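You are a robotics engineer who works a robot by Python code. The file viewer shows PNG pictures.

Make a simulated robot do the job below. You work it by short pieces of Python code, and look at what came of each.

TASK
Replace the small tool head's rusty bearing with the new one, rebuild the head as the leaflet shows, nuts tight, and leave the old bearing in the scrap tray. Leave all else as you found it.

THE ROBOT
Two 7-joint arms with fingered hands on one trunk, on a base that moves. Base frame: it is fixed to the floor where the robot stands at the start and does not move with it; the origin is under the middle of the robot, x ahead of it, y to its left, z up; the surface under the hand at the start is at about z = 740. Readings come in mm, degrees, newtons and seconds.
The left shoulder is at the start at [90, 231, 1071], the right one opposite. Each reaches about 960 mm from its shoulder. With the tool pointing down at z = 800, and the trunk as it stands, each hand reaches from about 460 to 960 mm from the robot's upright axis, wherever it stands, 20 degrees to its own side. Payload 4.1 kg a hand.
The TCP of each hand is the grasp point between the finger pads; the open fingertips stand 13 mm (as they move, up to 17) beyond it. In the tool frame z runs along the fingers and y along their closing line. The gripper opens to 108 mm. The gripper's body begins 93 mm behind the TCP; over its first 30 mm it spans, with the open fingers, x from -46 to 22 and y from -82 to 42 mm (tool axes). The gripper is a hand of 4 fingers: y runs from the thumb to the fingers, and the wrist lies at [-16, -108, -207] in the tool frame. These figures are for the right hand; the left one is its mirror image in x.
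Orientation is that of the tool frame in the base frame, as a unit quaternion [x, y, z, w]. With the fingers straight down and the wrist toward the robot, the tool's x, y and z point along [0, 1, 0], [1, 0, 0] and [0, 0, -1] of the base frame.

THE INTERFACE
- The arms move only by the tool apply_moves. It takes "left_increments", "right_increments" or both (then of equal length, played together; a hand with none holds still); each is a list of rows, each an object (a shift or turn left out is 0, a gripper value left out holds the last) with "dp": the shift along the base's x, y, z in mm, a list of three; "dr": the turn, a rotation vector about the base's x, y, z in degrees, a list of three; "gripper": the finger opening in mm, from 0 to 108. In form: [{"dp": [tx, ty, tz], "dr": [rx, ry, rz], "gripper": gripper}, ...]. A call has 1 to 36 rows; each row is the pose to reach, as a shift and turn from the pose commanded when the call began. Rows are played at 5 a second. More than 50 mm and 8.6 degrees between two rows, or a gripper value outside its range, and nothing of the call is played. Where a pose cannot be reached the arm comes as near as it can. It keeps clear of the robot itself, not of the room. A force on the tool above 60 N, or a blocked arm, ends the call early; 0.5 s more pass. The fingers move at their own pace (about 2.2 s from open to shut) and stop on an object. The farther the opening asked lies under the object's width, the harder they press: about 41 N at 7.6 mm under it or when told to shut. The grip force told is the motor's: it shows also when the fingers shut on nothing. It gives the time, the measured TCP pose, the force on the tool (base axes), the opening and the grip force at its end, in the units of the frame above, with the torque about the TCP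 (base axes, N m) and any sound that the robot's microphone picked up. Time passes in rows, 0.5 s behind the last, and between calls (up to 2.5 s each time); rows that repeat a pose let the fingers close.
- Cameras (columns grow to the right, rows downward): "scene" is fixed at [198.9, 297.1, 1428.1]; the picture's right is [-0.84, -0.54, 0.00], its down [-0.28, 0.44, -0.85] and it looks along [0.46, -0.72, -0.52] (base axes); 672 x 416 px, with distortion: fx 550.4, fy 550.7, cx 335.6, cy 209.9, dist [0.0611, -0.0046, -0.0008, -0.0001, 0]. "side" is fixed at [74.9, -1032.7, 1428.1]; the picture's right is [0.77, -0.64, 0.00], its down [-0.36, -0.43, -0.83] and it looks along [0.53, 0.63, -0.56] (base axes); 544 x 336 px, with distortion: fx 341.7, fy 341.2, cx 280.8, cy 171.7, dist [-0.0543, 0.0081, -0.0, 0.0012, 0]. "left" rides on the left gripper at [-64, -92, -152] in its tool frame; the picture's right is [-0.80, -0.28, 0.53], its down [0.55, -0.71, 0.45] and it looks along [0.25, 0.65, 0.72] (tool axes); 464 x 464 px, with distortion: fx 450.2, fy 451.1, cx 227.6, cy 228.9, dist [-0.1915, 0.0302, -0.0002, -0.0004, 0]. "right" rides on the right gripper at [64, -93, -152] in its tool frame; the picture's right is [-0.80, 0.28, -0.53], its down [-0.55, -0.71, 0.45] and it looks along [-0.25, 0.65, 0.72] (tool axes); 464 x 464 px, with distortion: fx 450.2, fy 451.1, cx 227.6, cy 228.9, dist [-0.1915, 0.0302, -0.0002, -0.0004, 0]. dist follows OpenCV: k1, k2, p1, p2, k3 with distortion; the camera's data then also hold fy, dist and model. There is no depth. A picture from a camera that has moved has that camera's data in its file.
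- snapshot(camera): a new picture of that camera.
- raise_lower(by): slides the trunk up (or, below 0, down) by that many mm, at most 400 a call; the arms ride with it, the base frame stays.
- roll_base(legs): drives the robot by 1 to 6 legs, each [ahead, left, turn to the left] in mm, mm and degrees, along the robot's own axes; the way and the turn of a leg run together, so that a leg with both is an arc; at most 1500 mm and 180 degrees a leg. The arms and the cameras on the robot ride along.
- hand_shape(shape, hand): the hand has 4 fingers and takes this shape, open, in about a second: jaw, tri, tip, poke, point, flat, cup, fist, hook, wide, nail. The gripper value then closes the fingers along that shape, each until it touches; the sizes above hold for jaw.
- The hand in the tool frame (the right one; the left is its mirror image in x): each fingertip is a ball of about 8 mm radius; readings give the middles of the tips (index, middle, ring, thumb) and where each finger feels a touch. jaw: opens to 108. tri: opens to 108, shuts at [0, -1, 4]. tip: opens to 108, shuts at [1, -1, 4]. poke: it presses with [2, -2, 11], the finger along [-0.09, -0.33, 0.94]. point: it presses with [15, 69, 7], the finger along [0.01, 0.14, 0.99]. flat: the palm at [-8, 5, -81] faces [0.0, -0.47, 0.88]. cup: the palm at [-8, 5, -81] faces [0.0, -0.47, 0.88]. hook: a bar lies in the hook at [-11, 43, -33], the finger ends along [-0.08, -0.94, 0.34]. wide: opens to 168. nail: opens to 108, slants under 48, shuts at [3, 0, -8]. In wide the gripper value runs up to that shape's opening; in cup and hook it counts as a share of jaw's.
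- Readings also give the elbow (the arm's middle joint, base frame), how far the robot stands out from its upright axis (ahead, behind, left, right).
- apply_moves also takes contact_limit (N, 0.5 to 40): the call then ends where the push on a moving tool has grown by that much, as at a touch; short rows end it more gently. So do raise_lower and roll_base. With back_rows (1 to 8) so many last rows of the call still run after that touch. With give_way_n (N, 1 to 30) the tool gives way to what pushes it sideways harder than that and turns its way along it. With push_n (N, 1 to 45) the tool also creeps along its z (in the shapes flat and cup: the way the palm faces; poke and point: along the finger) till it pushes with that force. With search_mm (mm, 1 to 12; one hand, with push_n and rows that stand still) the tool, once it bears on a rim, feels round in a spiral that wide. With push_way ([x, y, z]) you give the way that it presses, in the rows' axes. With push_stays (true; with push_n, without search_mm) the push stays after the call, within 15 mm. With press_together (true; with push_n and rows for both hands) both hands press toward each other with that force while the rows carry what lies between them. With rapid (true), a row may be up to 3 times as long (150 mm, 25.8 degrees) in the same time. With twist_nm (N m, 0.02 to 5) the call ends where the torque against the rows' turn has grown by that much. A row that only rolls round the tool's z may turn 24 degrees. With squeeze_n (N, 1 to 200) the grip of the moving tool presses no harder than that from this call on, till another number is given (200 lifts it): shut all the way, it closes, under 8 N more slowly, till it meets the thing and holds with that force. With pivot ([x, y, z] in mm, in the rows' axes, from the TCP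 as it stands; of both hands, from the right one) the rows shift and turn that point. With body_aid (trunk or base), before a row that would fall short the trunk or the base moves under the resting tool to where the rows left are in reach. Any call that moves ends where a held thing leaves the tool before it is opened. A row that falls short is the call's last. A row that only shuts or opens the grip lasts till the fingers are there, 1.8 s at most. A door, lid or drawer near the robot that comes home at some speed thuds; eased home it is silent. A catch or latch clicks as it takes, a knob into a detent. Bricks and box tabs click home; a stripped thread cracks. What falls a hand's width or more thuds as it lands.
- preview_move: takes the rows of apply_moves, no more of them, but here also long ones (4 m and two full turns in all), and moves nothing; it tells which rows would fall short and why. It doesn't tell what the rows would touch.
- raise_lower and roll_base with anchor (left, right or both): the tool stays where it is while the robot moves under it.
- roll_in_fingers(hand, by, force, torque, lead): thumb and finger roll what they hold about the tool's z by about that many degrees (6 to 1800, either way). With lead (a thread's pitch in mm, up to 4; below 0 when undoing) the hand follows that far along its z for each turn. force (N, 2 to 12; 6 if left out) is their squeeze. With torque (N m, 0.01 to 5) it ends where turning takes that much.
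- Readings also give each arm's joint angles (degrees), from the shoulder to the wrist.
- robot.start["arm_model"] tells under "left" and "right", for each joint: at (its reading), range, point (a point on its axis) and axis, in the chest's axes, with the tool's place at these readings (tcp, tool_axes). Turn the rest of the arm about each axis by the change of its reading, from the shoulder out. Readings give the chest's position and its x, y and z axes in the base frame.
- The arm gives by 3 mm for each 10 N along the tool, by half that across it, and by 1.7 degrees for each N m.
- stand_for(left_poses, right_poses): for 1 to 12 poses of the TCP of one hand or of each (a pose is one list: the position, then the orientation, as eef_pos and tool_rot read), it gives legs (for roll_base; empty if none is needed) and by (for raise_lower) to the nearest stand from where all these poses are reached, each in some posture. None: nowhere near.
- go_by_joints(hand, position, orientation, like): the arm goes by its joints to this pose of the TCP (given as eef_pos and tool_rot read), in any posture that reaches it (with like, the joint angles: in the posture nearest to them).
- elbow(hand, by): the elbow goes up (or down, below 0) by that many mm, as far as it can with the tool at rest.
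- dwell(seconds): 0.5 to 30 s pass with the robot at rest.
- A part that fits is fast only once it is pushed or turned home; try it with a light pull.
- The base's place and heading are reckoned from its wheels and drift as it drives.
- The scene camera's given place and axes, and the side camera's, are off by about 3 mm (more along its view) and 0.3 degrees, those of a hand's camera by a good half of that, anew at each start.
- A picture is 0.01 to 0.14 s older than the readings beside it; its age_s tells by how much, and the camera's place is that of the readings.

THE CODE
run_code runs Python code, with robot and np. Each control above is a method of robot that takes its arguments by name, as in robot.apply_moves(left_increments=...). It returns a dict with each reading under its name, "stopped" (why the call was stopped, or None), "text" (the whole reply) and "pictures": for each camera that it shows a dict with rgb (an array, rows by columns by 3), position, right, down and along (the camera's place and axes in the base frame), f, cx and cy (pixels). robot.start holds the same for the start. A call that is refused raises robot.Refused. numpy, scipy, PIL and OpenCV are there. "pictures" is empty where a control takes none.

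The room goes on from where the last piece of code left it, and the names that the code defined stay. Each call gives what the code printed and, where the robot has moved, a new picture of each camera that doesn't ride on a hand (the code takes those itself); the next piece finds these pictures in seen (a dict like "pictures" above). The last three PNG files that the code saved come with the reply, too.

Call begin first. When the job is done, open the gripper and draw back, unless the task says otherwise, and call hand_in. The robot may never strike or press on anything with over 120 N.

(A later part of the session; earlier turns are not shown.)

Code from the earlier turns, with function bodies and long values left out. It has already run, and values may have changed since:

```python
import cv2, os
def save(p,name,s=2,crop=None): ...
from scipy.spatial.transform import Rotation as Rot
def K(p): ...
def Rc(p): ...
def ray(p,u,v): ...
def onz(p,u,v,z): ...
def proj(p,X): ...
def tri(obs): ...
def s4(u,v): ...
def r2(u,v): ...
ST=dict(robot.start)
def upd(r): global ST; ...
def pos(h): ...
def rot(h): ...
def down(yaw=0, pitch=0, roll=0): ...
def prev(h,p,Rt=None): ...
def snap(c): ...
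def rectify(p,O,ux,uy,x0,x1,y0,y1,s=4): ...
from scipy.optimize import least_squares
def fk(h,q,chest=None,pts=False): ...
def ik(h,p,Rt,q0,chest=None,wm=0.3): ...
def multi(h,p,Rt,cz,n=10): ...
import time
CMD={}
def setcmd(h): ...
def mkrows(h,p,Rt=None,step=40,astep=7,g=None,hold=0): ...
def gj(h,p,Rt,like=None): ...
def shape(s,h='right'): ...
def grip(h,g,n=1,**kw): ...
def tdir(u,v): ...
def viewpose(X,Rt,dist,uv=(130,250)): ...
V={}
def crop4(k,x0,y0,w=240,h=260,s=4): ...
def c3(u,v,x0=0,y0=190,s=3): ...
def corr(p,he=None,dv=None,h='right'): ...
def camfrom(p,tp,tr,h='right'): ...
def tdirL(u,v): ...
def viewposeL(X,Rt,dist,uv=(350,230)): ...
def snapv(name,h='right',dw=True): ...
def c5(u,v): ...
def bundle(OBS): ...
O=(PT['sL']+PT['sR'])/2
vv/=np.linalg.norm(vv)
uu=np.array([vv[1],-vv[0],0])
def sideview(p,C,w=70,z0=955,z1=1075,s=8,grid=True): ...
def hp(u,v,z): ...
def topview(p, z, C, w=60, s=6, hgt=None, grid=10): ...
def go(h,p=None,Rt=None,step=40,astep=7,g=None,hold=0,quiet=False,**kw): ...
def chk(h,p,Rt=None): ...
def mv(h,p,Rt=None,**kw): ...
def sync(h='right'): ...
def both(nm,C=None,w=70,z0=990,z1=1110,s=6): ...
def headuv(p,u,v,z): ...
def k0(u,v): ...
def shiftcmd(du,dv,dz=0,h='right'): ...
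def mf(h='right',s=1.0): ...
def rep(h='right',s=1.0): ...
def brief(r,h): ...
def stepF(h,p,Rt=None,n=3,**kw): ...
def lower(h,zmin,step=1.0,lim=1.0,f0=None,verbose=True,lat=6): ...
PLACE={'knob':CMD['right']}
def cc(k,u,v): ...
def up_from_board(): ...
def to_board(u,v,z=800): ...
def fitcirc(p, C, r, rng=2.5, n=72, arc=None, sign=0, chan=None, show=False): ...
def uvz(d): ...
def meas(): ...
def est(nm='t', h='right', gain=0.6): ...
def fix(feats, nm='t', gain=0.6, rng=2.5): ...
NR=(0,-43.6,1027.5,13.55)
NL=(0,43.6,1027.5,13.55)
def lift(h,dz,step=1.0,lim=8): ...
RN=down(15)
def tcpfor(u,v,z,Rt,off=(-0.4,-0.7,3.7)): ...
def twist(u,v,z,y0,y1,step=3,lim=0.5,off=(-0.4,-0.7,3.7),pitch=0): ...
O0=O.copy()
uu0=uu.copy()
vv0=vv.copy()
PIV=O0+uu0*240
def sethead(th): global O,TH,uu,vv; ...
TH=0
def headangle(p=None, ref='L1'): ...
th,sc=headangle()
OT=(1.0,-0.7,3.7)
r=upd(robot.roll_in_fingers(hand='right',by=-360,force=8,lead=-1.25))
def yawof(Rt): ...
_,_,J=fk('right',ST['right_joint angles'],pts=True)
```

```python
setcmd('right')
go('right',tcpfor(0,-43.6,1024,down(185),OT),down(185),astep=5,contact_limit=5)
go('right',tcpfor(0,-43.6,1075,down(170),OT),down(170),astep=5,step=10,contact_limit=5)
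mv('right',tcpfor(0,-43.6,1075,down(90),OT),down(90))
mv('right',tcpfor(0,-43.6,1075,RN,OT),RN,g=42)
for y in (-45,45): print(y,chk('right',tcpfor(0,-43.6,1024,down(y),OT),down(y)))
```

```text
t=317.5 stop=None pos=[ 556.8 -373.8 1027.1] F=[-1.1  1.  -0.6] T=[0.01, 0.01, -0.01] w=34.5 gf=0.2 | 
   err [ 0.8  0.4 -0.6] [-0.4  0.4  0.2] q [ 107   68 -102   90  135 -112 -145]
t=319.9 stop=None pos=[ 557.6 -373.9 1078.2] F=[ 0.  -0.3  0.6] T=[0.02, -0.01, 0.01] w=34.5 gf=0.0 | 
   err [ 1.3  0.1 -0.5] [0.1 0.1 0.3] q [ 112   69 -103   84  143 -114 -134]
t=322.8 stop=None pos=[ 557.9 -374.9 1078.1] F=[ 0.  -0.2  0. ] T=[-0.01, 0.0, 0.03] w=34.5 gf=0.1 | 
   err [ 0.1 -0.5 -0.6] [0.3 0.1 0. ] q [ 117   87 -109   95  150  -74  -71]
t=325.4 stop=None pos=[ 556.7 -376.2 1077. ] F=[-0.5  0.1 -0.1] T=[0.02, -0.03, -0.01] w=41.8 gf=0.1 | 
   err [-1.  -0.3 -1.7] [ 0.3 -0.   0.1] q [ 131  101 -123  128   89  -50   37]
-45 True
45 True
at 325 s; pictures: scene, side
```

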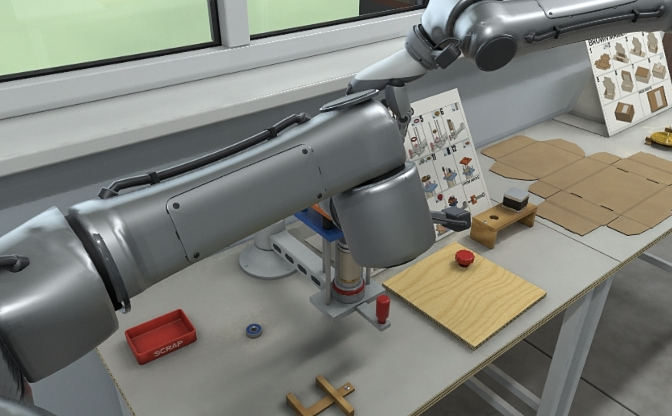

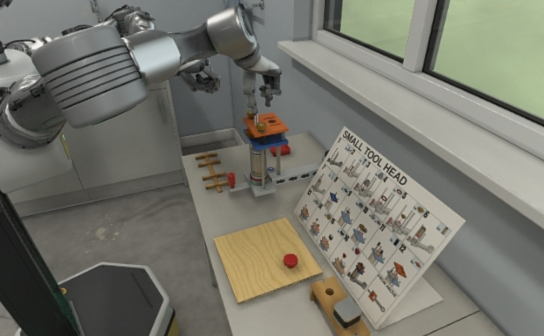

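```python
def est(nm='t',h='right',gain=0.6,rg=0.35):
    p=snapv(nm,h); e=0.5*((pos(h)-CMD[h][0])+(p['pos_given']-p['position'])); e[2]+=0.5
    er=(rot(h)*CMD[h][1].inv()).as_rotvec()
    CMD[h]=(CMD[h][0]+gain*e,Rot.from_rotvec(rg*er)*CMD[h][1]); q=camfrom(p,*CMD[h],h); q['pos_given']=p['pos_given']; V[nm]=q
    return corr(q,h=h),e
def fix(feats,nm='t',gain=0.6,rng=2.5,quiet=False):
    pc,e=est(nm,gain=gain); ds=[]
    for f in feats:
        kw=f[4] if len(f)>4 else {}
        a=fitcirc(pc,hp(*f[:3]),f[3],rng,**kw); a=fitcirc(pc,hp(a[0],a[1],f[2]),f[3],1.2,**kw); ds.append((a[0]-f[0],a[1]-f[1],a[2],a[3]))
    ds=np.array(ds); good=(ds[:,3]>0.55)&(np.abs(ds[:,2]-np.array([f[3] for f in feats]))<0.7)
    if good.any():
        d=np.average(ds[good,:2],axis=0,weights=ds[good,3]**2); shiftcmd(-d[0],-d[1])
    else: print('NO GOOD FEATURE')
    q=camfrom(V[nm],*CMD['right']); V[nm]=q
    if not quiet: print('fix: readings off',uvz(e),'features',np.round(ds,2).tolist())
    return corr(q)
r=upd(robot.elbow(hand='right',by=-130)); brief(r,'right'); print(r['right_joint angles'],r['right_elbow'])
th,sc=headangle(); sethead(th); print(th,sc)
pc=fix([NL],gain=1.0)
ZN=1022.7+1.25
go('right',tcpfor(0,-43.6,1045,RN,OT),RN,step=15,quiet=True); pc=fix([NL])
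go('right',tcpfor(0,-43.6,ZN,RN,OT),RN,step=6,quiet=True,contact_limit=4); pc=fix([NL])
def arc(v,z0,z1,y0,y1,off=OT,astep=8,**kw):
    n=int(np.ceil(abs(y1-y0)/astep)); p0,Rq=CMD['right']; rows=[]
    for k in range(1,n+1):
        Rt=down(y0+(y1-y0)*k/n); p=tcpfor(0,v,z0+(z1-z0)*k/n,Rt,off)
        rows.append({'dp':(p-p0).tolist(),'dr':(Rt*Rq.inv()).as_rotvec(degrees=True).tolist()})
    r=upd(robot.apply_moves(right_increments=rows,**kw))
    if r['stopped'] or 'out of reach' in r['text']:
        brief(r,'right'); setcmd('right'); return False
    CMD['right']=(p,Rt); return True
def gq(g,n=1,**kw):
    r=upd(robot.apply_moves(right_increments=[{'gripper':float(g)}]*n,**kw))
    if r['stopped']: print('STOP',r['stopped'])
    return r
def unscrew(v,z,n,y0=-45,y1=40,feats=None,sq=8,pitch=1.25):
    for i in range(n):
        yc=yawof(CMD['right'][1])
        if not arc(v,z,z,yc,y0): return z,'stop'
        gq(0,2,squeeze_n=sq); w=ST['right_gripper_width']
        z1=z+pitch*(y1-y0)/360
        if not arc(v,z,z1,y0,y1): return z,'stop'
        z=z1; f0=uvz(mf('right',0.5)); T=ST['right_wrist_torque'][2]
        P0=CMD['right'][0].copy(); f1=stepF('right',P0+[0,0,1.5],n=1)
        print(f"z={z:.2f} w={w} F={np.round(f0,1).tolist()} T={T} pull={f1[2]:.1f}",end=' ; ')
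        if f1[2]>-1.2:
            f2=stepF('right',P0+[0,0,3],n=1); print('pull2',f2)
            if f2[2]>-1.5: return z,'free'
        go('right',P0,quiet=True)
        gq(40,1)
        if feats: fix(feats,quiet=True)
        print('err',uvz(CMD['right'][0]-P0))
    return z,'on'
t0=time.time(); ZN,stt=unscrew(-43.6,ZN,8,feats=[NL]); print(ZN,stt,time.time()-t0,headangle())
both('n3',hp(0,-43.6,0),w=60,z0=990,z1=1090,s=7)
```

```text
t=328.1 stop=None pos=[ 556.7 -376.4 1077.2] F=[0.3 0.5 0.3] T=[0.0, 0.02, 0.01] w=41.8 gf=0.0 | 
[44.0, 90.6, -18.7, 126.6, 86.5, -74.6, 36.4] [191.1, -606.6, 1164.4]
-0.23999999999999666 0.03503042
fix: readings off [-0.6 -0.7 -1.3] features [[-0.69, -1.89, 13.57, 0.93]]
fix: readings off [-0.1 -3.   0.4] features [[-1.01, 0.02, 13.58, 0.92]]
fix: readings off [-1.2  1.   0.2] features [[0.01, -0.09, 13.65, 0.92]]
z=1024.25 w=20.6 F=[-2.7, 0.2, 0.6] T=-0.02 pull=0.3 ; pull2 [-1.5 -1.2 -4.4]
err [0.4 1.1 0.5]
z=1024.54 w=22.9 F=[2.5, -1.3, -0.0] T=-0.04 pull=-1.8 ; err [ 1.  -1.5  0.8]
z=1024.84 w=24.8 F=[1.0, -2.1, 0.2] T=-0.02 pull=-0.9 ; pull2 [ 0.9 -1.1 -3.6]
err [-1.4 -0.1 -0.7]
z=1025.13 w=22.5 F=[-1.6, -1.5, -1.1] T=-0.01 pull=-0.8 ; pull2 [-1.6 -1.8 -4.9]
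err [ 0.7  1.4 -0.1]
z=1025.43 w=25.1 F=[-1.0, -0.1, -0.4] T=-0.02 pull=-1.8 ; err [-0.2  0.7 -0.6]
z=1025.72 w=22.9 F=[1.5, 0.2, 0.0] T=-0.03 pull=-2.7 ; err [ 0.2  0.4 -0.1]
z=1026.02 w=22.0 F=[4.1, -0.3, -0.0] T=-0.03 pull=-0.2 ; pull2 [ 2.9  1.1 -2. ]
err [-0.  -1.2  0.4]
z=1026.31 w=24.1 F=[0.7, -0.2, 0.4] T=-0.01 pull=-0.6 ; pull2 [ 0.4 -0.7 -4. ]
err [-0.3  0.7  0.3]
1026.3111111111114 on 252.48610424995422 (np.float64(-0.0599999999999965), np.float32(0.047695633))
at 429 s; pictures: scene, side, a.png
```

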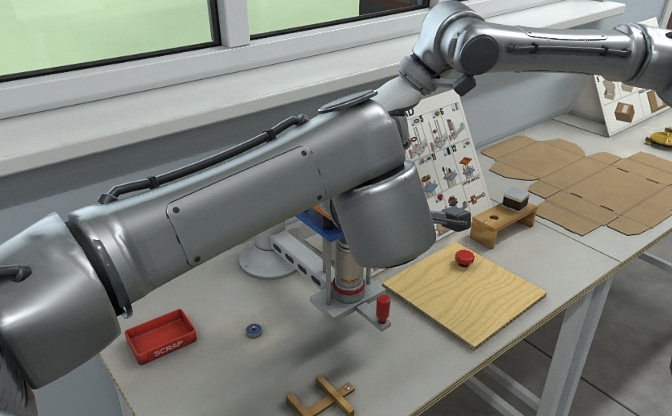

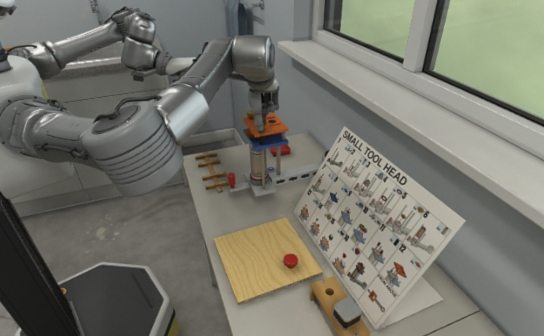

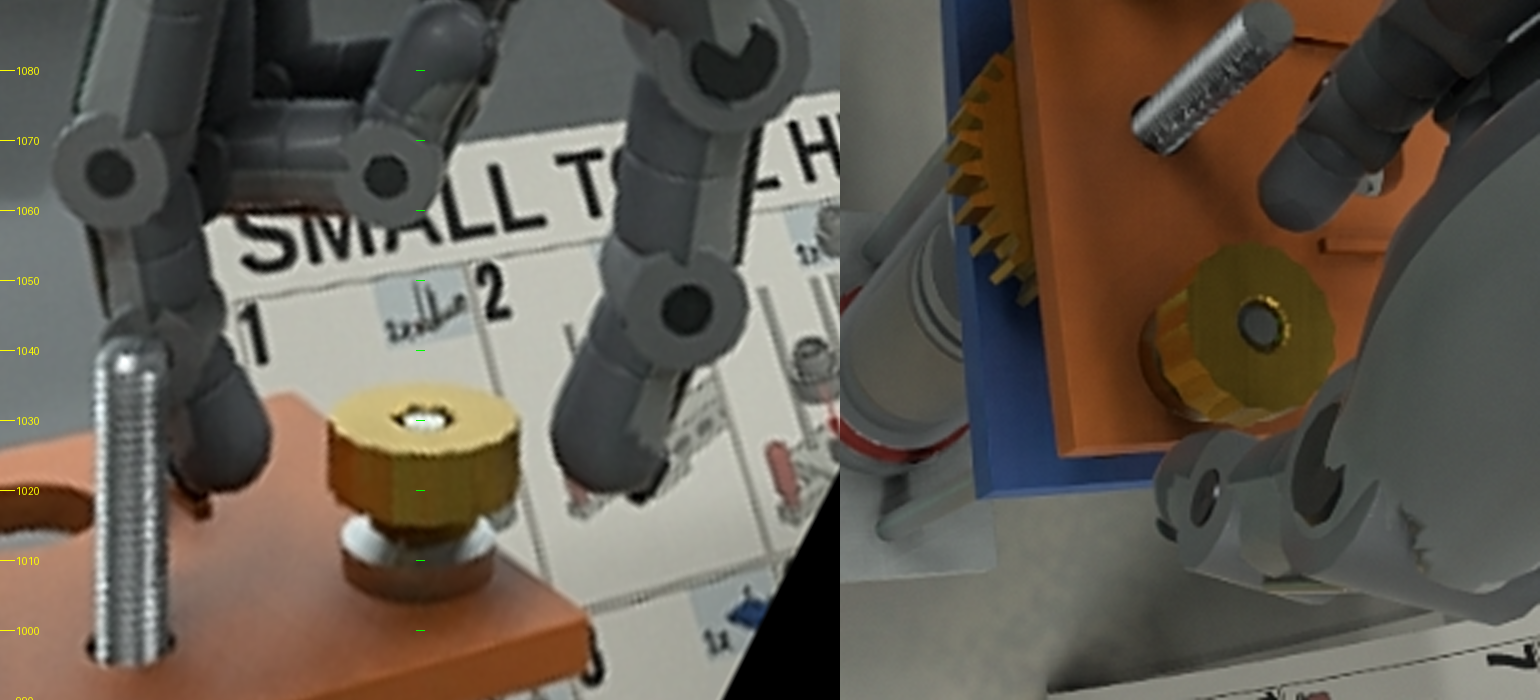

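```python
def unscrew(v,z,n,y0=-48,y1=42,feats=None,sq=8,pitch=1.25,every=2):
    for i in range(n):
        yc=yawof(CMD['right'][1])
        if not arc(v,z,z,yc,y0,astep=8.3): return z,'stop'
        gq(0,1,squeeze_n=sq); 
        if ST['right_gripper_force']<0.6*sq: gq(0,2)
        w=ST['right_gripper_width']
        z1=z+pitch*(y1-y0)/360
        if not arc(v,z,z1,y0,y1,astep=8.3): return z,'stop'
        z=z1; T=ST['right_wrist_torque'][2]; P0=CMD['right'][0].copy(); s=f"z={z:.2f} w={w} T={T}"
        if i%every==every-1:
            f1=stepF('right',P0+[0,0,3],n=1); s+=f" pull={np.round(f1,1).tolist()}"
            if f1[2]>-1.3:
                f2=stepF('right',P0+[0,0,5],n=1); s+=f" pull2={np.round(f2,1).tolist()}"
                if f2[2]>-1.6: print(s); return z,'free'
            go('right',P0,quiet=True)
        gq(40,1)
        if feats and i%every==every-1: fix(feats,quiet=True); s+=f" err {uvz(CMD['right'][0]-P0)}"
        print(s)
    return z,'on'
t0=time.time(); ZN,stt=unscrew(-43.6,ZN,12,feats=[NL]); print(ZN,stt,time.time()-t0,headangle())
both('n3',hp(0,-43.6,0),w=60,z0=990,z1=1090,s=7)
```

```text
z=1026.62 w=22.9 T=-0.06
z=1026.94 w=23.3 T=-0.02 pull=[-1.3, -0.6, -4.8] err [ 0.4 -0.7  0.2]
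z=1027.25 w=24.3 T=0.0
z=1027.56 w=22.2 T=-0.01 pull=[2.0, -0.4, -4.4] err [-0.5 -0.8 -0.5]
z=1027.87 w=17.5 T=-0.04
z=1028.19 w=21.0 T=-0.02 pull=[-1.5, -0.2, -1.1] pull2=[-0.8, -1.3, -0.8]
1028.1861111111114 free 131.63958048820496 (np.float64(-0.1799999999999966), np.float32(0.051637724))
at 488 s; pictures: scene, side, a.png
```

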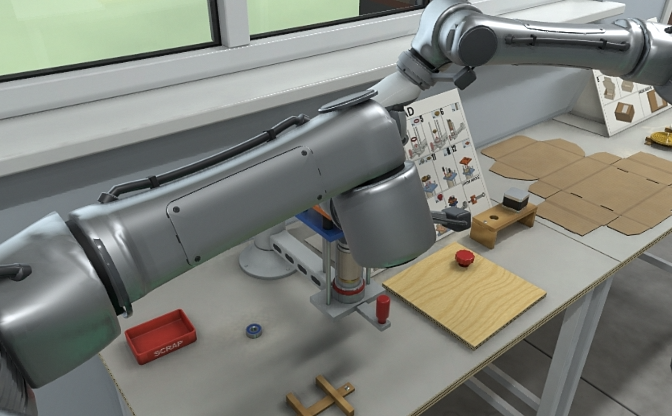

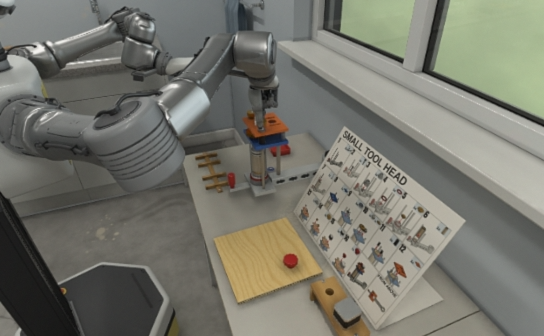

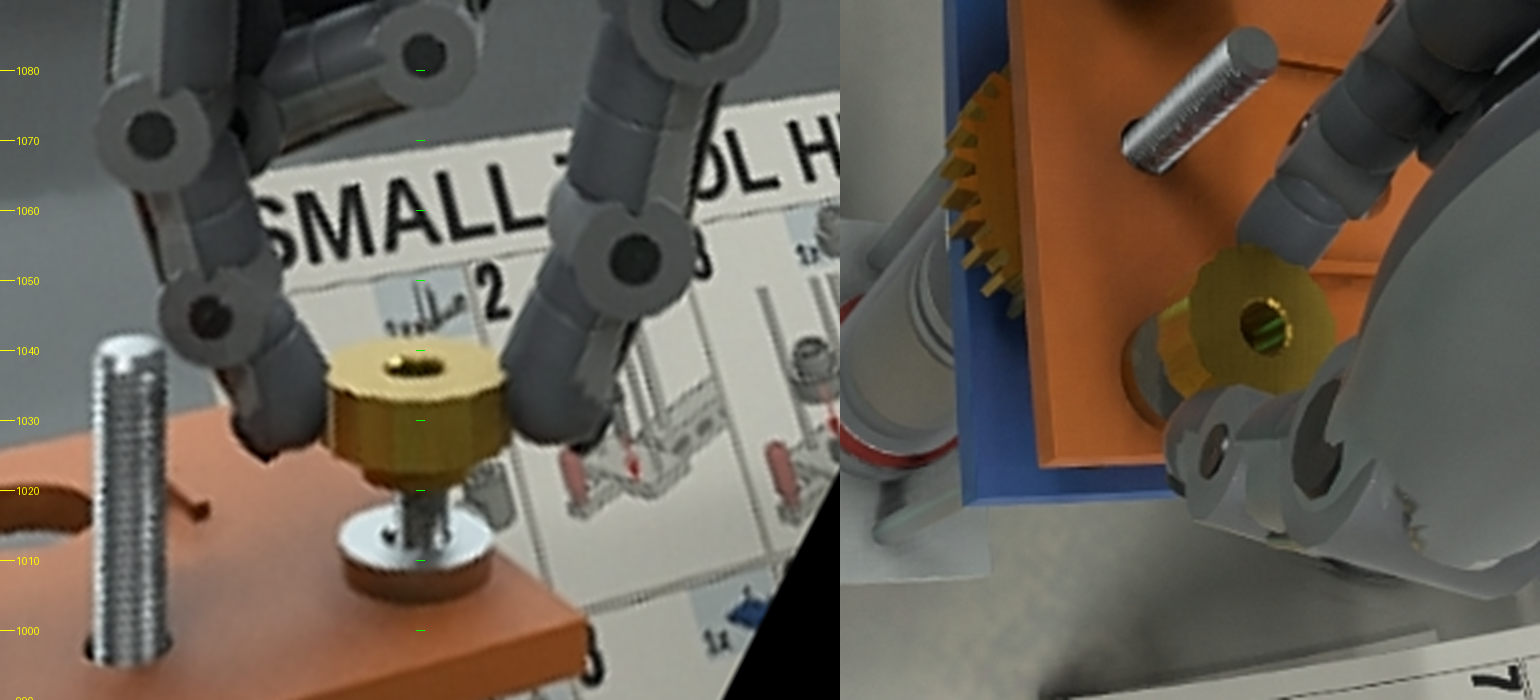

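```python
P0=CMD['right'][0].copy()
go('right',P0+[0,0,14],step=2,quiet=True,contact_limit=4); rep()
go('right',P0+[0,0,45],step=10,quiet=True); rep(); snapv('nR_held'); snapv('LnR_held','left',False)
def bp(u,v,z): 
    p=O0+uu0*u+vv0*v; p[2]=z; return p
def to_board(u,v,z,Rt):
    p=CMD['right'][0].copy(); p[2]=max(p[2],1095); mv('right',p,quiet=True,step=25)
    mv('right',bp(-40,-170,1085),Rt,quiet=True,step=30)
    mv('right',bp(u,v,930),Rt,quiet=True,step=35)
    mv('right',bp(u,v,z),Rt,step=25,hold=1,quiet=True)
RB=down(42)
to_board(-80,-290,790,RB); pc,e=est(gain=1); print(e)
go('right',bp(-80,-290,770),RB,step=6,quiet=True,contact_limit=2); pc,e=est(); print(e)
lower('right',752,1.0,0.9)
snapv('nR_down')
save(np.hstack([V[k]['rgb'][200:464,60:324] for k in ('nR_held','nR_down')]),'b.png',2)
```

```text
meanF uvz [0.01, -0.04, -0.5] w 20.8 gf 7.6 touch [[0.6, 13.1, 5.7], None, None, [-0.5, -15.0, 3.6]]
meanF uvz [0.05, 0.03, -0.56] w 20.8 gf 8.1 touch [[-0.3, 12.7, 5.0], None, None, [0.2, -14.8, 3.3]]
[ 0.5  1.3 -1.8]
[ 0.8 -1.4  2.8]
f0 -0.64 770.7:(0.1,-0.1,-0.8) 769.7:(-0.5,0.3,-0.4) 768.7:(-0.2,-0.1,-0.5) 767.7:(-0.0,0.1,-0.3) 766.7:(0.1,-0.0,0.4)
at 509 s; pictures: scene, side, b.png
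```

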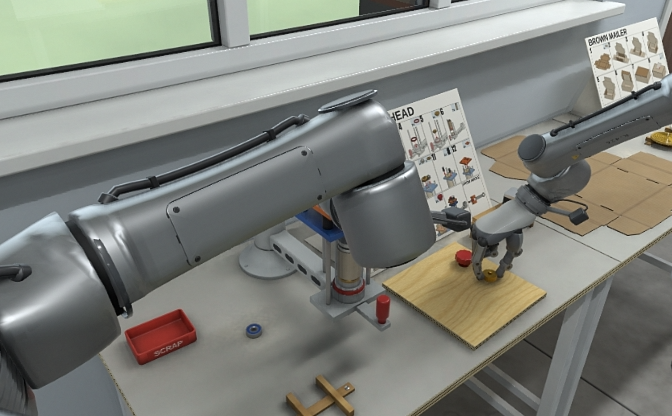

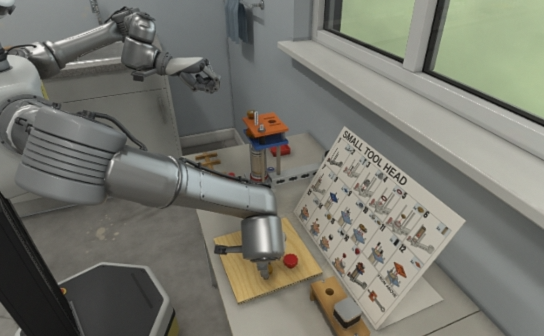

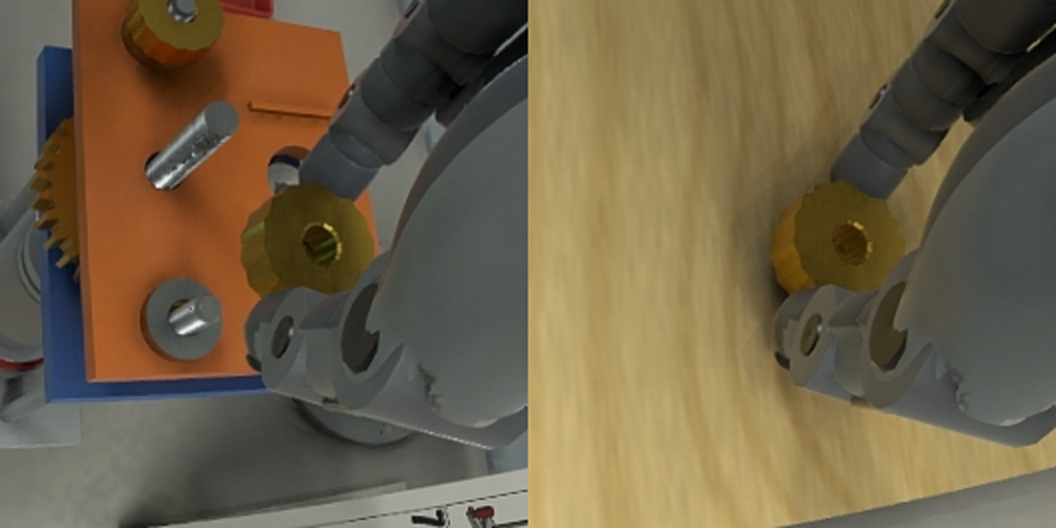

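```python
PLACE['nR']=CMD['right']; gq(42,1); snapv('nR_rel')
go('right',bp(-80,-290,800),RB,step=12,quiet=True); snapv('nR_board')
def from_board(Rt):
    p=CMD['right'][0].copy(); p[2]=max(p[2],950); mv('right',p,quiet=True)
    mv('right',bp(-30,-150,1100),Rt,quiet=True)
from_board(RN)
TH1,sc=headangle(); sethead(TH1); print(TH1,sc)
LPOSE1=CMD['left']
tL2=np.array([440,-150,1078.]); RL2=down(-42,37)
mv('left',tL2,RL2,step=25)
pl,e=est('L2','left',gain=1,rg=0.7); print(e)
save(V['L2'],'l.png',2); save(V['L2'],'a.png',6,(250,120,450,320))
```

```text
-0.11999999999999655 0.05396763
t=517.7 stop=None pos=[ 439.5 -146.  1080.2] F=[ 0.5 -0.1 -0.2] T=[0.04, -0.03, -0.02] w=0.0 gf=0.0 | 
   err [-0.5  4.   2.2] [-0.5 -0.2  0. ] q [  98   34  -59  135 -144   82  -95]
[-1.6  3.9  1.9]
at 518 s; pictures: scene, side, l.png, a.png
```

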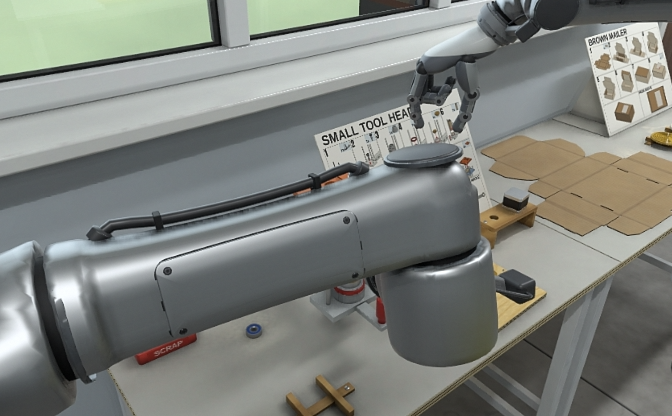

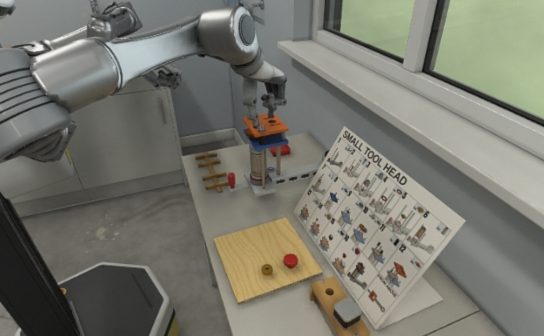

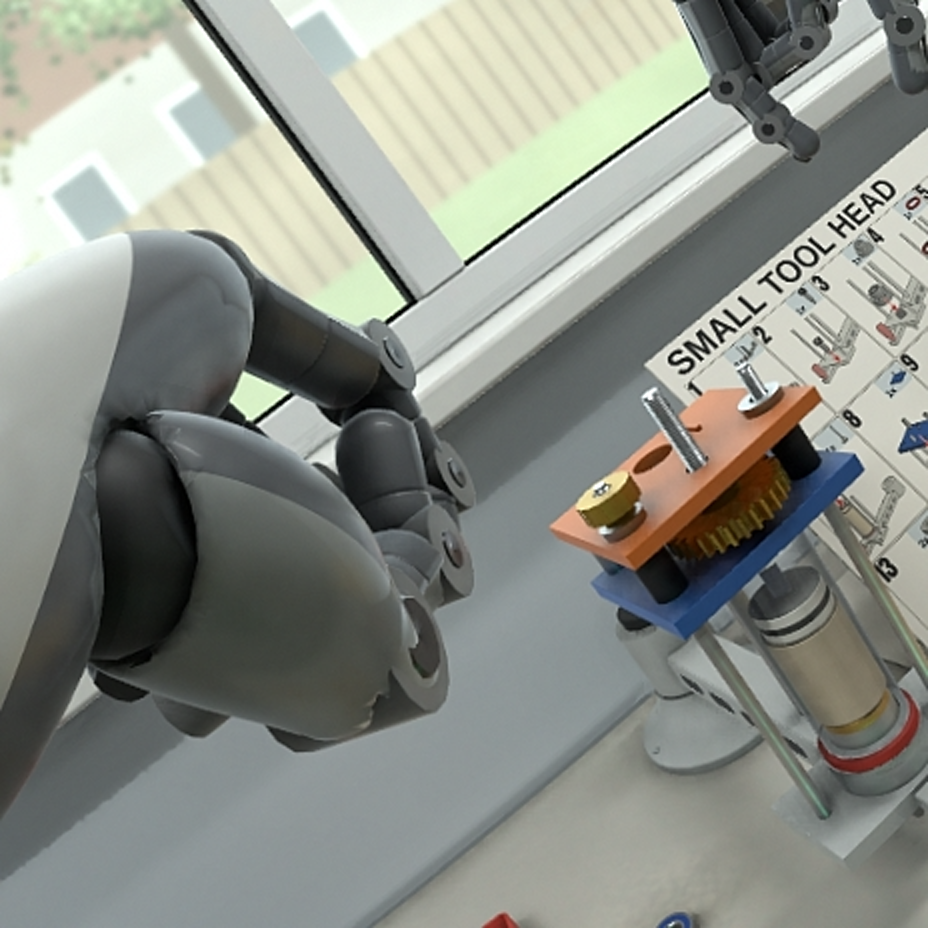

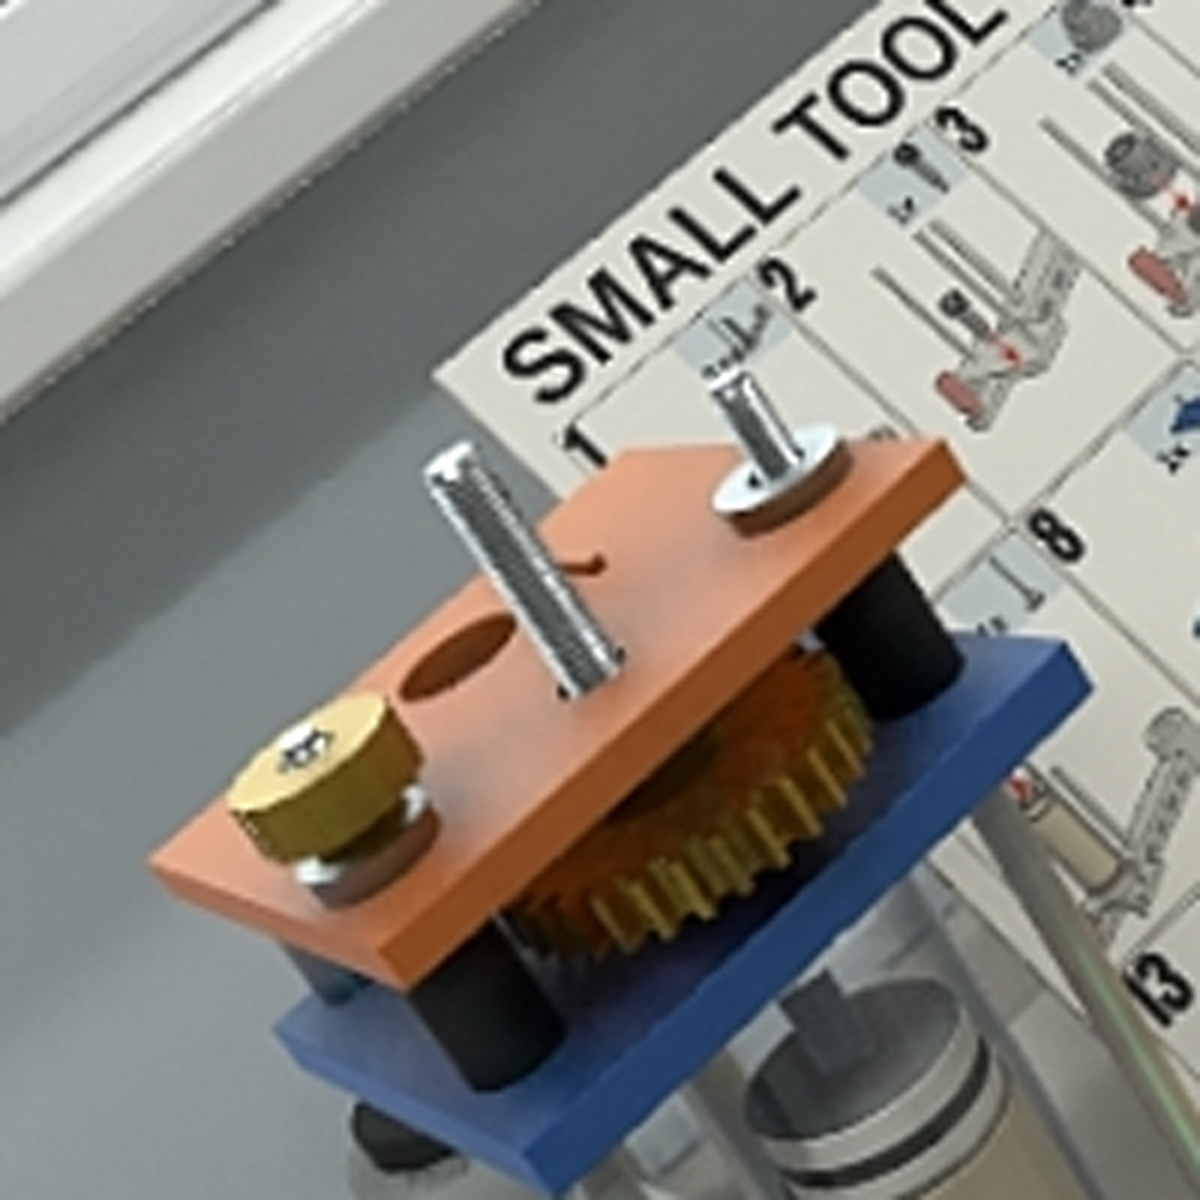

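```python
MODEL=dict(FL=(-23.4,57.4,1007.8),FR=(-23.4,-57.5,1007.2),BL=(70.7,57,1008.8),BR=(70.8,-57.6,1008.2),sL=(0,43.6,1029.6),sR=(0,-43.6,1029.6))
p1_=corr(V['L1'],h='left')
for nm,uv,k in (('bFL',(594,1168),'FL'),('bFR',(1170,588),'FR'),('bBL',(308,963),'BL')):
    o,d=ray(p1_,*c5(*uv)); X=O0+uu0*MODEL[k][0]+vv0*MODEL[k][1]; t=((X-o)[:2]@d[:2])/(d[:2]@d[:2]); Y=o+t*d; print(nm,Y[2].round(1),(Y-X)[:2]); MODEL[nm]=(MODEL[k][0],MODEL[k][1],Y[2])
def calL(p,pts):
    global LC,LREF,LTH
    base=corr(p,h='left')
    def cam(x):
        q=dict(base); dR=Rot.from_rotvec(np.radians(x[3:])); q['position']=base['position']+x[:3]
        for k in('right','down','along'): q[k]=dR.apply(base[k])
        return q
    def f(x):
        c=cam(x); return np.r_[np.ravel([(proj(c,hp(*MODEL[n]))[0]-uv)/0.4 for n,uv in pts.items()]),x[:3]/2.5,x[3:]/0.3]
    s=least_squares(f,np.zeros(6)); print('calL',np.round(s.x,2).tolist(),'rms',np.sqrt(np.mean(s.fun[:-6]**2))*.4)
    LC=cam(s.x); LREF=LC; LTH=TH
def snapL():
    q=dict(LC); q['rgb']=snap('left')['rgb']; return q
def c6(u,v): return c3(u,v,250,120,6)
calL(V['L2'],{n:c6(*uv) for n,uv in dict(FL=(378,950),FR=(945,437),BL=(149,861),BR=(622,452),sL=(303,738),sR=(727,376),bFL=(520,1153),bFR=(1062,641),bBL=(273,1028)).items()})
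def headangle(p=None):
    p=snapL() if p is None else p
    def patch(cam,th):
        Rz=Rot.from_euler('z',th,degrees=True); o=PIV+Rz.apply(O0-PIV); u_=Rz.apply(uu0); v_=Rz.apply(vv0)
        c=o+u_*(-23.4); c[2]=966
        im=rectify(cam,c,-v_,np.array([0,0,-1.]),-68,68,-5,9,4).astype('f4'); b=im[...,2]-im[...,0]; return (b-b.mean())/b.std()
    a=patch(LREF,LTH); ths=TH+np.arange(-2,2,0.02); sc=[np.mean((patch(p,t)-a)**2) for t in ths]; i=int(np.argmin(sc)); return round(float(ths[i]),2),round(float(sc[i]),3)
def both(nm,C=None,w=70,z0=990,z1=1110,s=6,fn='a.png'):
    a=snapv(nm); b=snapL(); V['L'+nm]=b
    C=CMD['right'][0] if C is None else C
    sv=sideview(b,C,w,z0,z1,s)
    rr=cv2.resize(np.ascontiguousarray(a['rgb'][200:464,60:324]),(sv.shape[0],sv.shape[0]),interpolation=cv2.INTER_CUBIC)
    save(np.hstack([sv,rr]),fn,1)
mv('right',tcpfor(0,43.6,1095,RN,OT),RN,quiet=True)
mv('right',tcpfor(0,43.6,1065,RN,OT),RN,g=44,quiet=True); pc=fix([NL],gain=1)
go('right',tcpfor(0,43.6,1043,RN,OT),RN,step=12,quiet=True); pc=fix([NL])
go('right',tcpfor(0,43.6,1022.7,RN,OT),RN,step=6,quiet=True,contact_limit=4); pc=fix([NL])
go('right',tcpfor(0,43.6,1022.7,RN,OT),RN,quiet=True)
both('nl0',hp(0,43.6,0),w=60,z0=990,z1=1090,s=7)
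grip('right',0,2,squeeze_n=22); rep()
twist(0,43.6,1022.7,15,42,3,off=OT)
print(chk('right',tcpfor(0,43.6,1024,down(-48),OT),down(-48)),headangle())
```

```text
bFL 970.3 [0.  0.1]
bFR 969.9 [0.5 0.4]
bBL 971.2 [-0. -0.]
calL [3.1, -2.1, -1.58, 0.3, -0.05, -0.48] rms 0.722256362585092
fix: readings off [ 0.3 -0.3  0.9] features [[-0.35, 0.24, 13.6, 0.82]]
fix: readings off [-1.3 -0.7  0.9] features [[-0.35, 0.01, 13.55, 0.86]]
fix: readings off [-0.8 -0.7 -1.8] features [[0.04, 0.79, 13.5, 0.88]]
grip->0: w=19.3 gf=22.0 F=[0.4, -2.6, 0.2] tips=[[2.4, 16.7, 5.2], [-8.9, -3.7, -58.9], [-27.2, -6.9, -67.3], [-1.0, -18.8, 3.6]] {'right_touch': [[2.1, 13.3, 4.0], None, None, [0.0, -14.1, 2.6]]}
meanF uvz [1.45, -1.46, -0.2] w 18.5 gf 22.0 touch [[0.7, 13.1, 3.1], None, None, [-0.3, -13.7, 3.1]]
18:T-0.01 F[0.9, -1.5, 0.3] | 21:T-0.02 F[0.8, -2.9, 0.8] | 24:T-0.01 F[-1.3, -1.5, 0.6] | 27:T-0.03 F[0.1, -1.9, 0.2] | 30:T-0.07 F[-0.0, -2.4, 0.5] | 33:T-0.07 F[0.7, -2.7, 0.5] | 36:T-0.05 F[0.4, -2.2, 0.5] | 39:T-0.04 F[1.0, -2.6, 0.5] | 42:T0.01 F[0.9, -2.8, 1.2]
True (-0.24, 0.007)
at 539 s; pictures: scene, side, a.png
```

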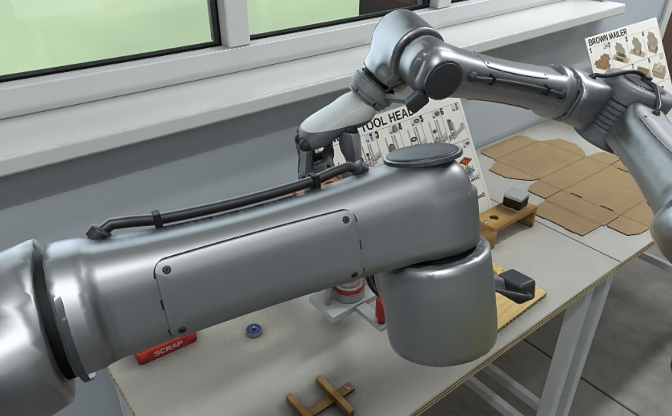

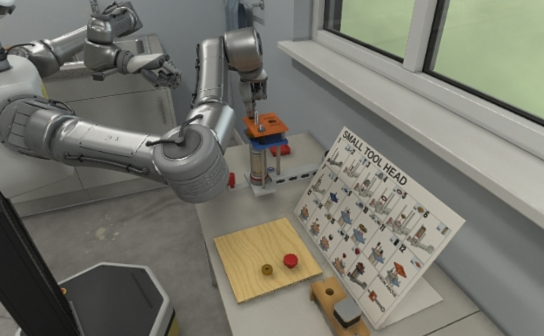

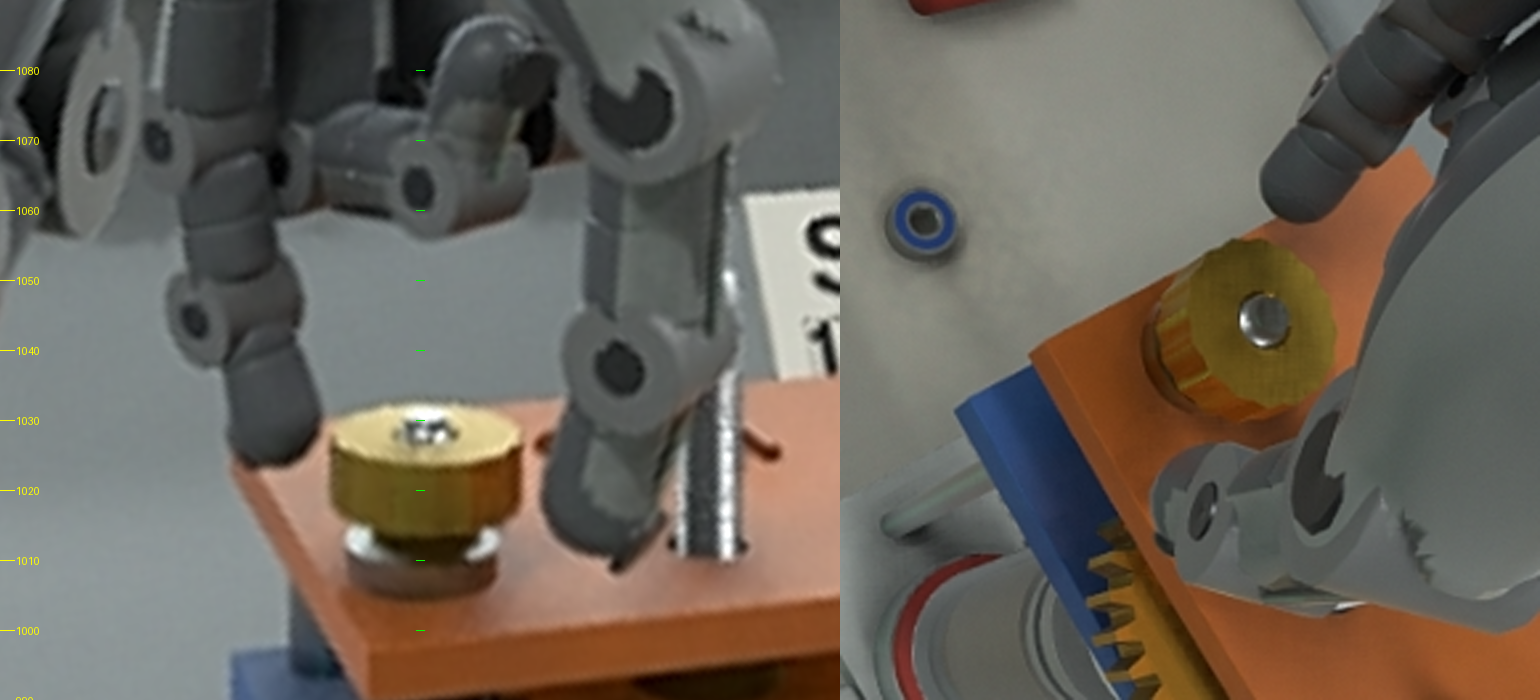

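```python
def unscrew(v,z,n,y0=-48,y1=42,feats=None,sq=8,pitch=1.25,every=2,ztest=0):
    for i in range(n):
        yc=yawof(CMD['right'][1])
        if not arc(v,z,z,yc,y0,astep=8.3): return z,'stop'
        gq(0,1,squeeze_n=sq); 
        if ST['right_gripper_force']<0.6*sq: gq(0,2)
        w=ST['right_gripper_width']
        z1=z+pitch*(y1-y0)/360
        if not arc(v,z,z1,y0,y1,astep=8.3): return z,'stop'
        z=z1; T=ST['right_wrist_torque'][2]; P0=CMD['right'][0].copy(); s=f"z={z:.2f} w={w} T={T}"
        if z>ztest:
            f1=stepF('right',P0+[0,0,3],n=1); s+=f" pull={np.round(f1,1).tolist()}"
            if f1[2]>-1.5:
                f2=stepF('right',P0+[0,0,5],n=1); s+=f" pull2={np.round(f2,1).tolist()}"
                if f2[2]>-1.8: print(s); return z,'free'
            go('right',P0,quiet=True)
        gq(40,1)
        if feats and i%every==every-1: fix(feats(z),quiet=True); s+=f" err {uvz(CMD['right'][0]-P0)}"
        print(s)
    return z,'on'
gq(40,1); sethead(headangle()[0]); ZN=1022.8
FL_=lambda z:[(0,43.6,z+4.8,13.55)]
fix(FL_(ZN))
t0=time.time(); ZN,stt=unscrew(43.6,ZN,11,-50,36,FL_,ztest=1027.0); print(ZN,stt,time.time()-t0,headangle())
both('n3',hp(0,43.6,0),w=60,z0=990,z1=1090,s=7)
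```

```text
fix: readings off [-1.3  2.1  0.4] features [[-0.37, 0.1, 13.56, 0.89]]
z=1023.10 w=24.0 T=-0.01
z=1023.40 w=23.3 T=0.01 err [-0.8 -0.2 -0.4]
z=1023.70 w=25.1 T=-0.04
z=1023.99 w=20.5 T=-0.02 err [ 1.2  0.8 -0.3]
z=1024.29 w=20.6 T=-0.07
z=1024.59 w=20.7 T=-0.02 err [-0.7  0.3  1. ]
z=1024.89 w=24.5 T=-0.01
z=1025.19 w=25.5 T=-0.05 err [-0.4 -0.1 -0.5]
z=1025.49 w=21.9 T=-0.04
z=1025.79 w=22.8 T=-0.04 err [1.3 0.6 0.3]
z=1026.08 w=22.7 T=-0.03
1026.084722222222 on 239.4766538143158 (0.0, 0.024)
at 641 s; pictures: scene, side, a.png
```

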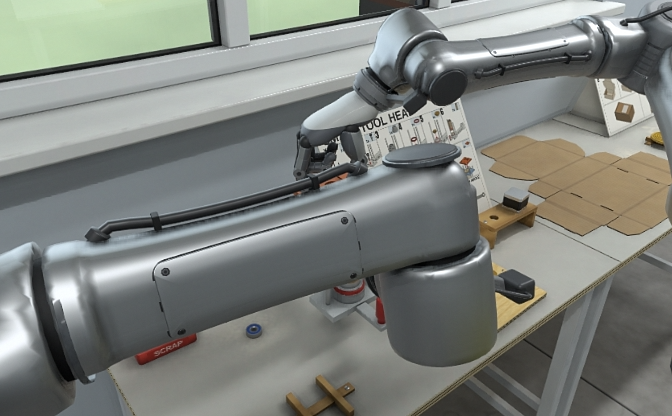

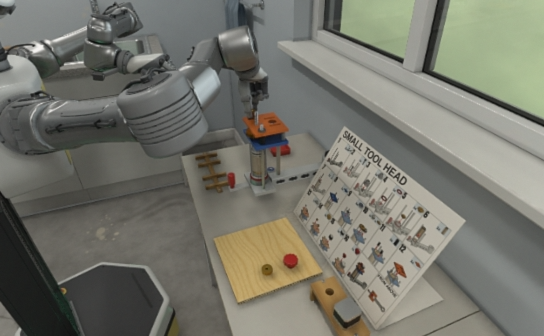

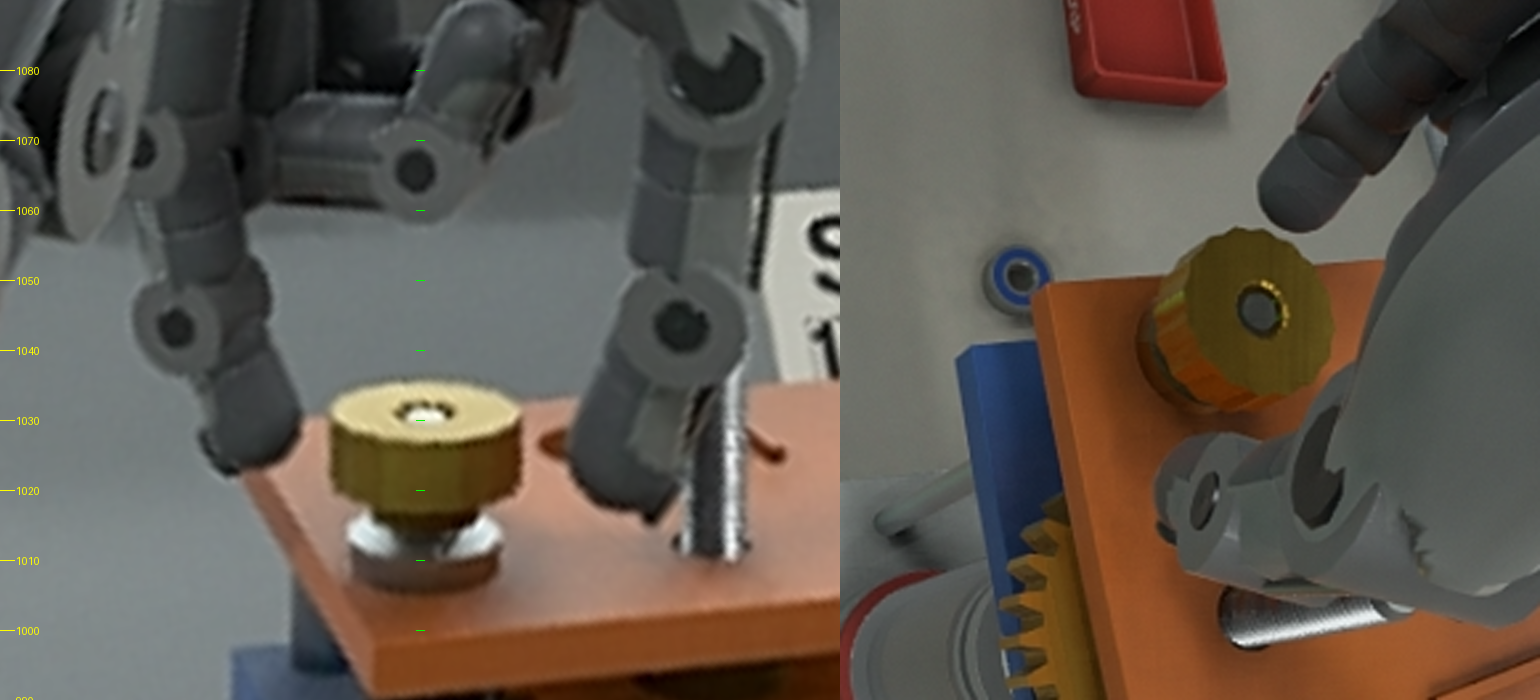

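```python
sethead(headangle()[0]); fix(FL_(ZN))
t0=time.time(); ZN,stt=unscrew(43.6,ZN,10,-50,36,FL_,ztest=1027.0); print(ZN,stt,time.time()-t0,headangle())
both('n3',hp(0,43.6,0),w=60,z0=990,z1=1090,s=7)
```

```text
fix: readings off [-0.9 -1.  -0.4] features [[-0.46, 1.17, 13.51, 0.89]]
z=1026.38 w=23.9 T=-0.01
z=1026.68 w=23.1 T=-0.02 err [-0.9  0.2  0. ]
z=1026.98 w=26.5 T=-0.02
z=1027.28 w=24.3 T=-0.04 pull=[1.6, 0.4, -3.8] err [0.2 0.4 0.2]
z=1027.58 w=22.1 T=-0.07 pull=[0.3, 0.6, -4.1]
z=1027.88 w=25.6 T=0.01 pull=[0.5, 0.9, -2.1] err [0.2 0.3 0.4]
z=1028.17 w=22.3 T=-0.04 pull=[2.4, -0.4, -1.1] pull2=[1.0, -1.0, -0.6]
1028.1749999999995 free 157.1452488899231 (0.12, 0.025)
at 712 s; pictures: scene, side, a.png
```

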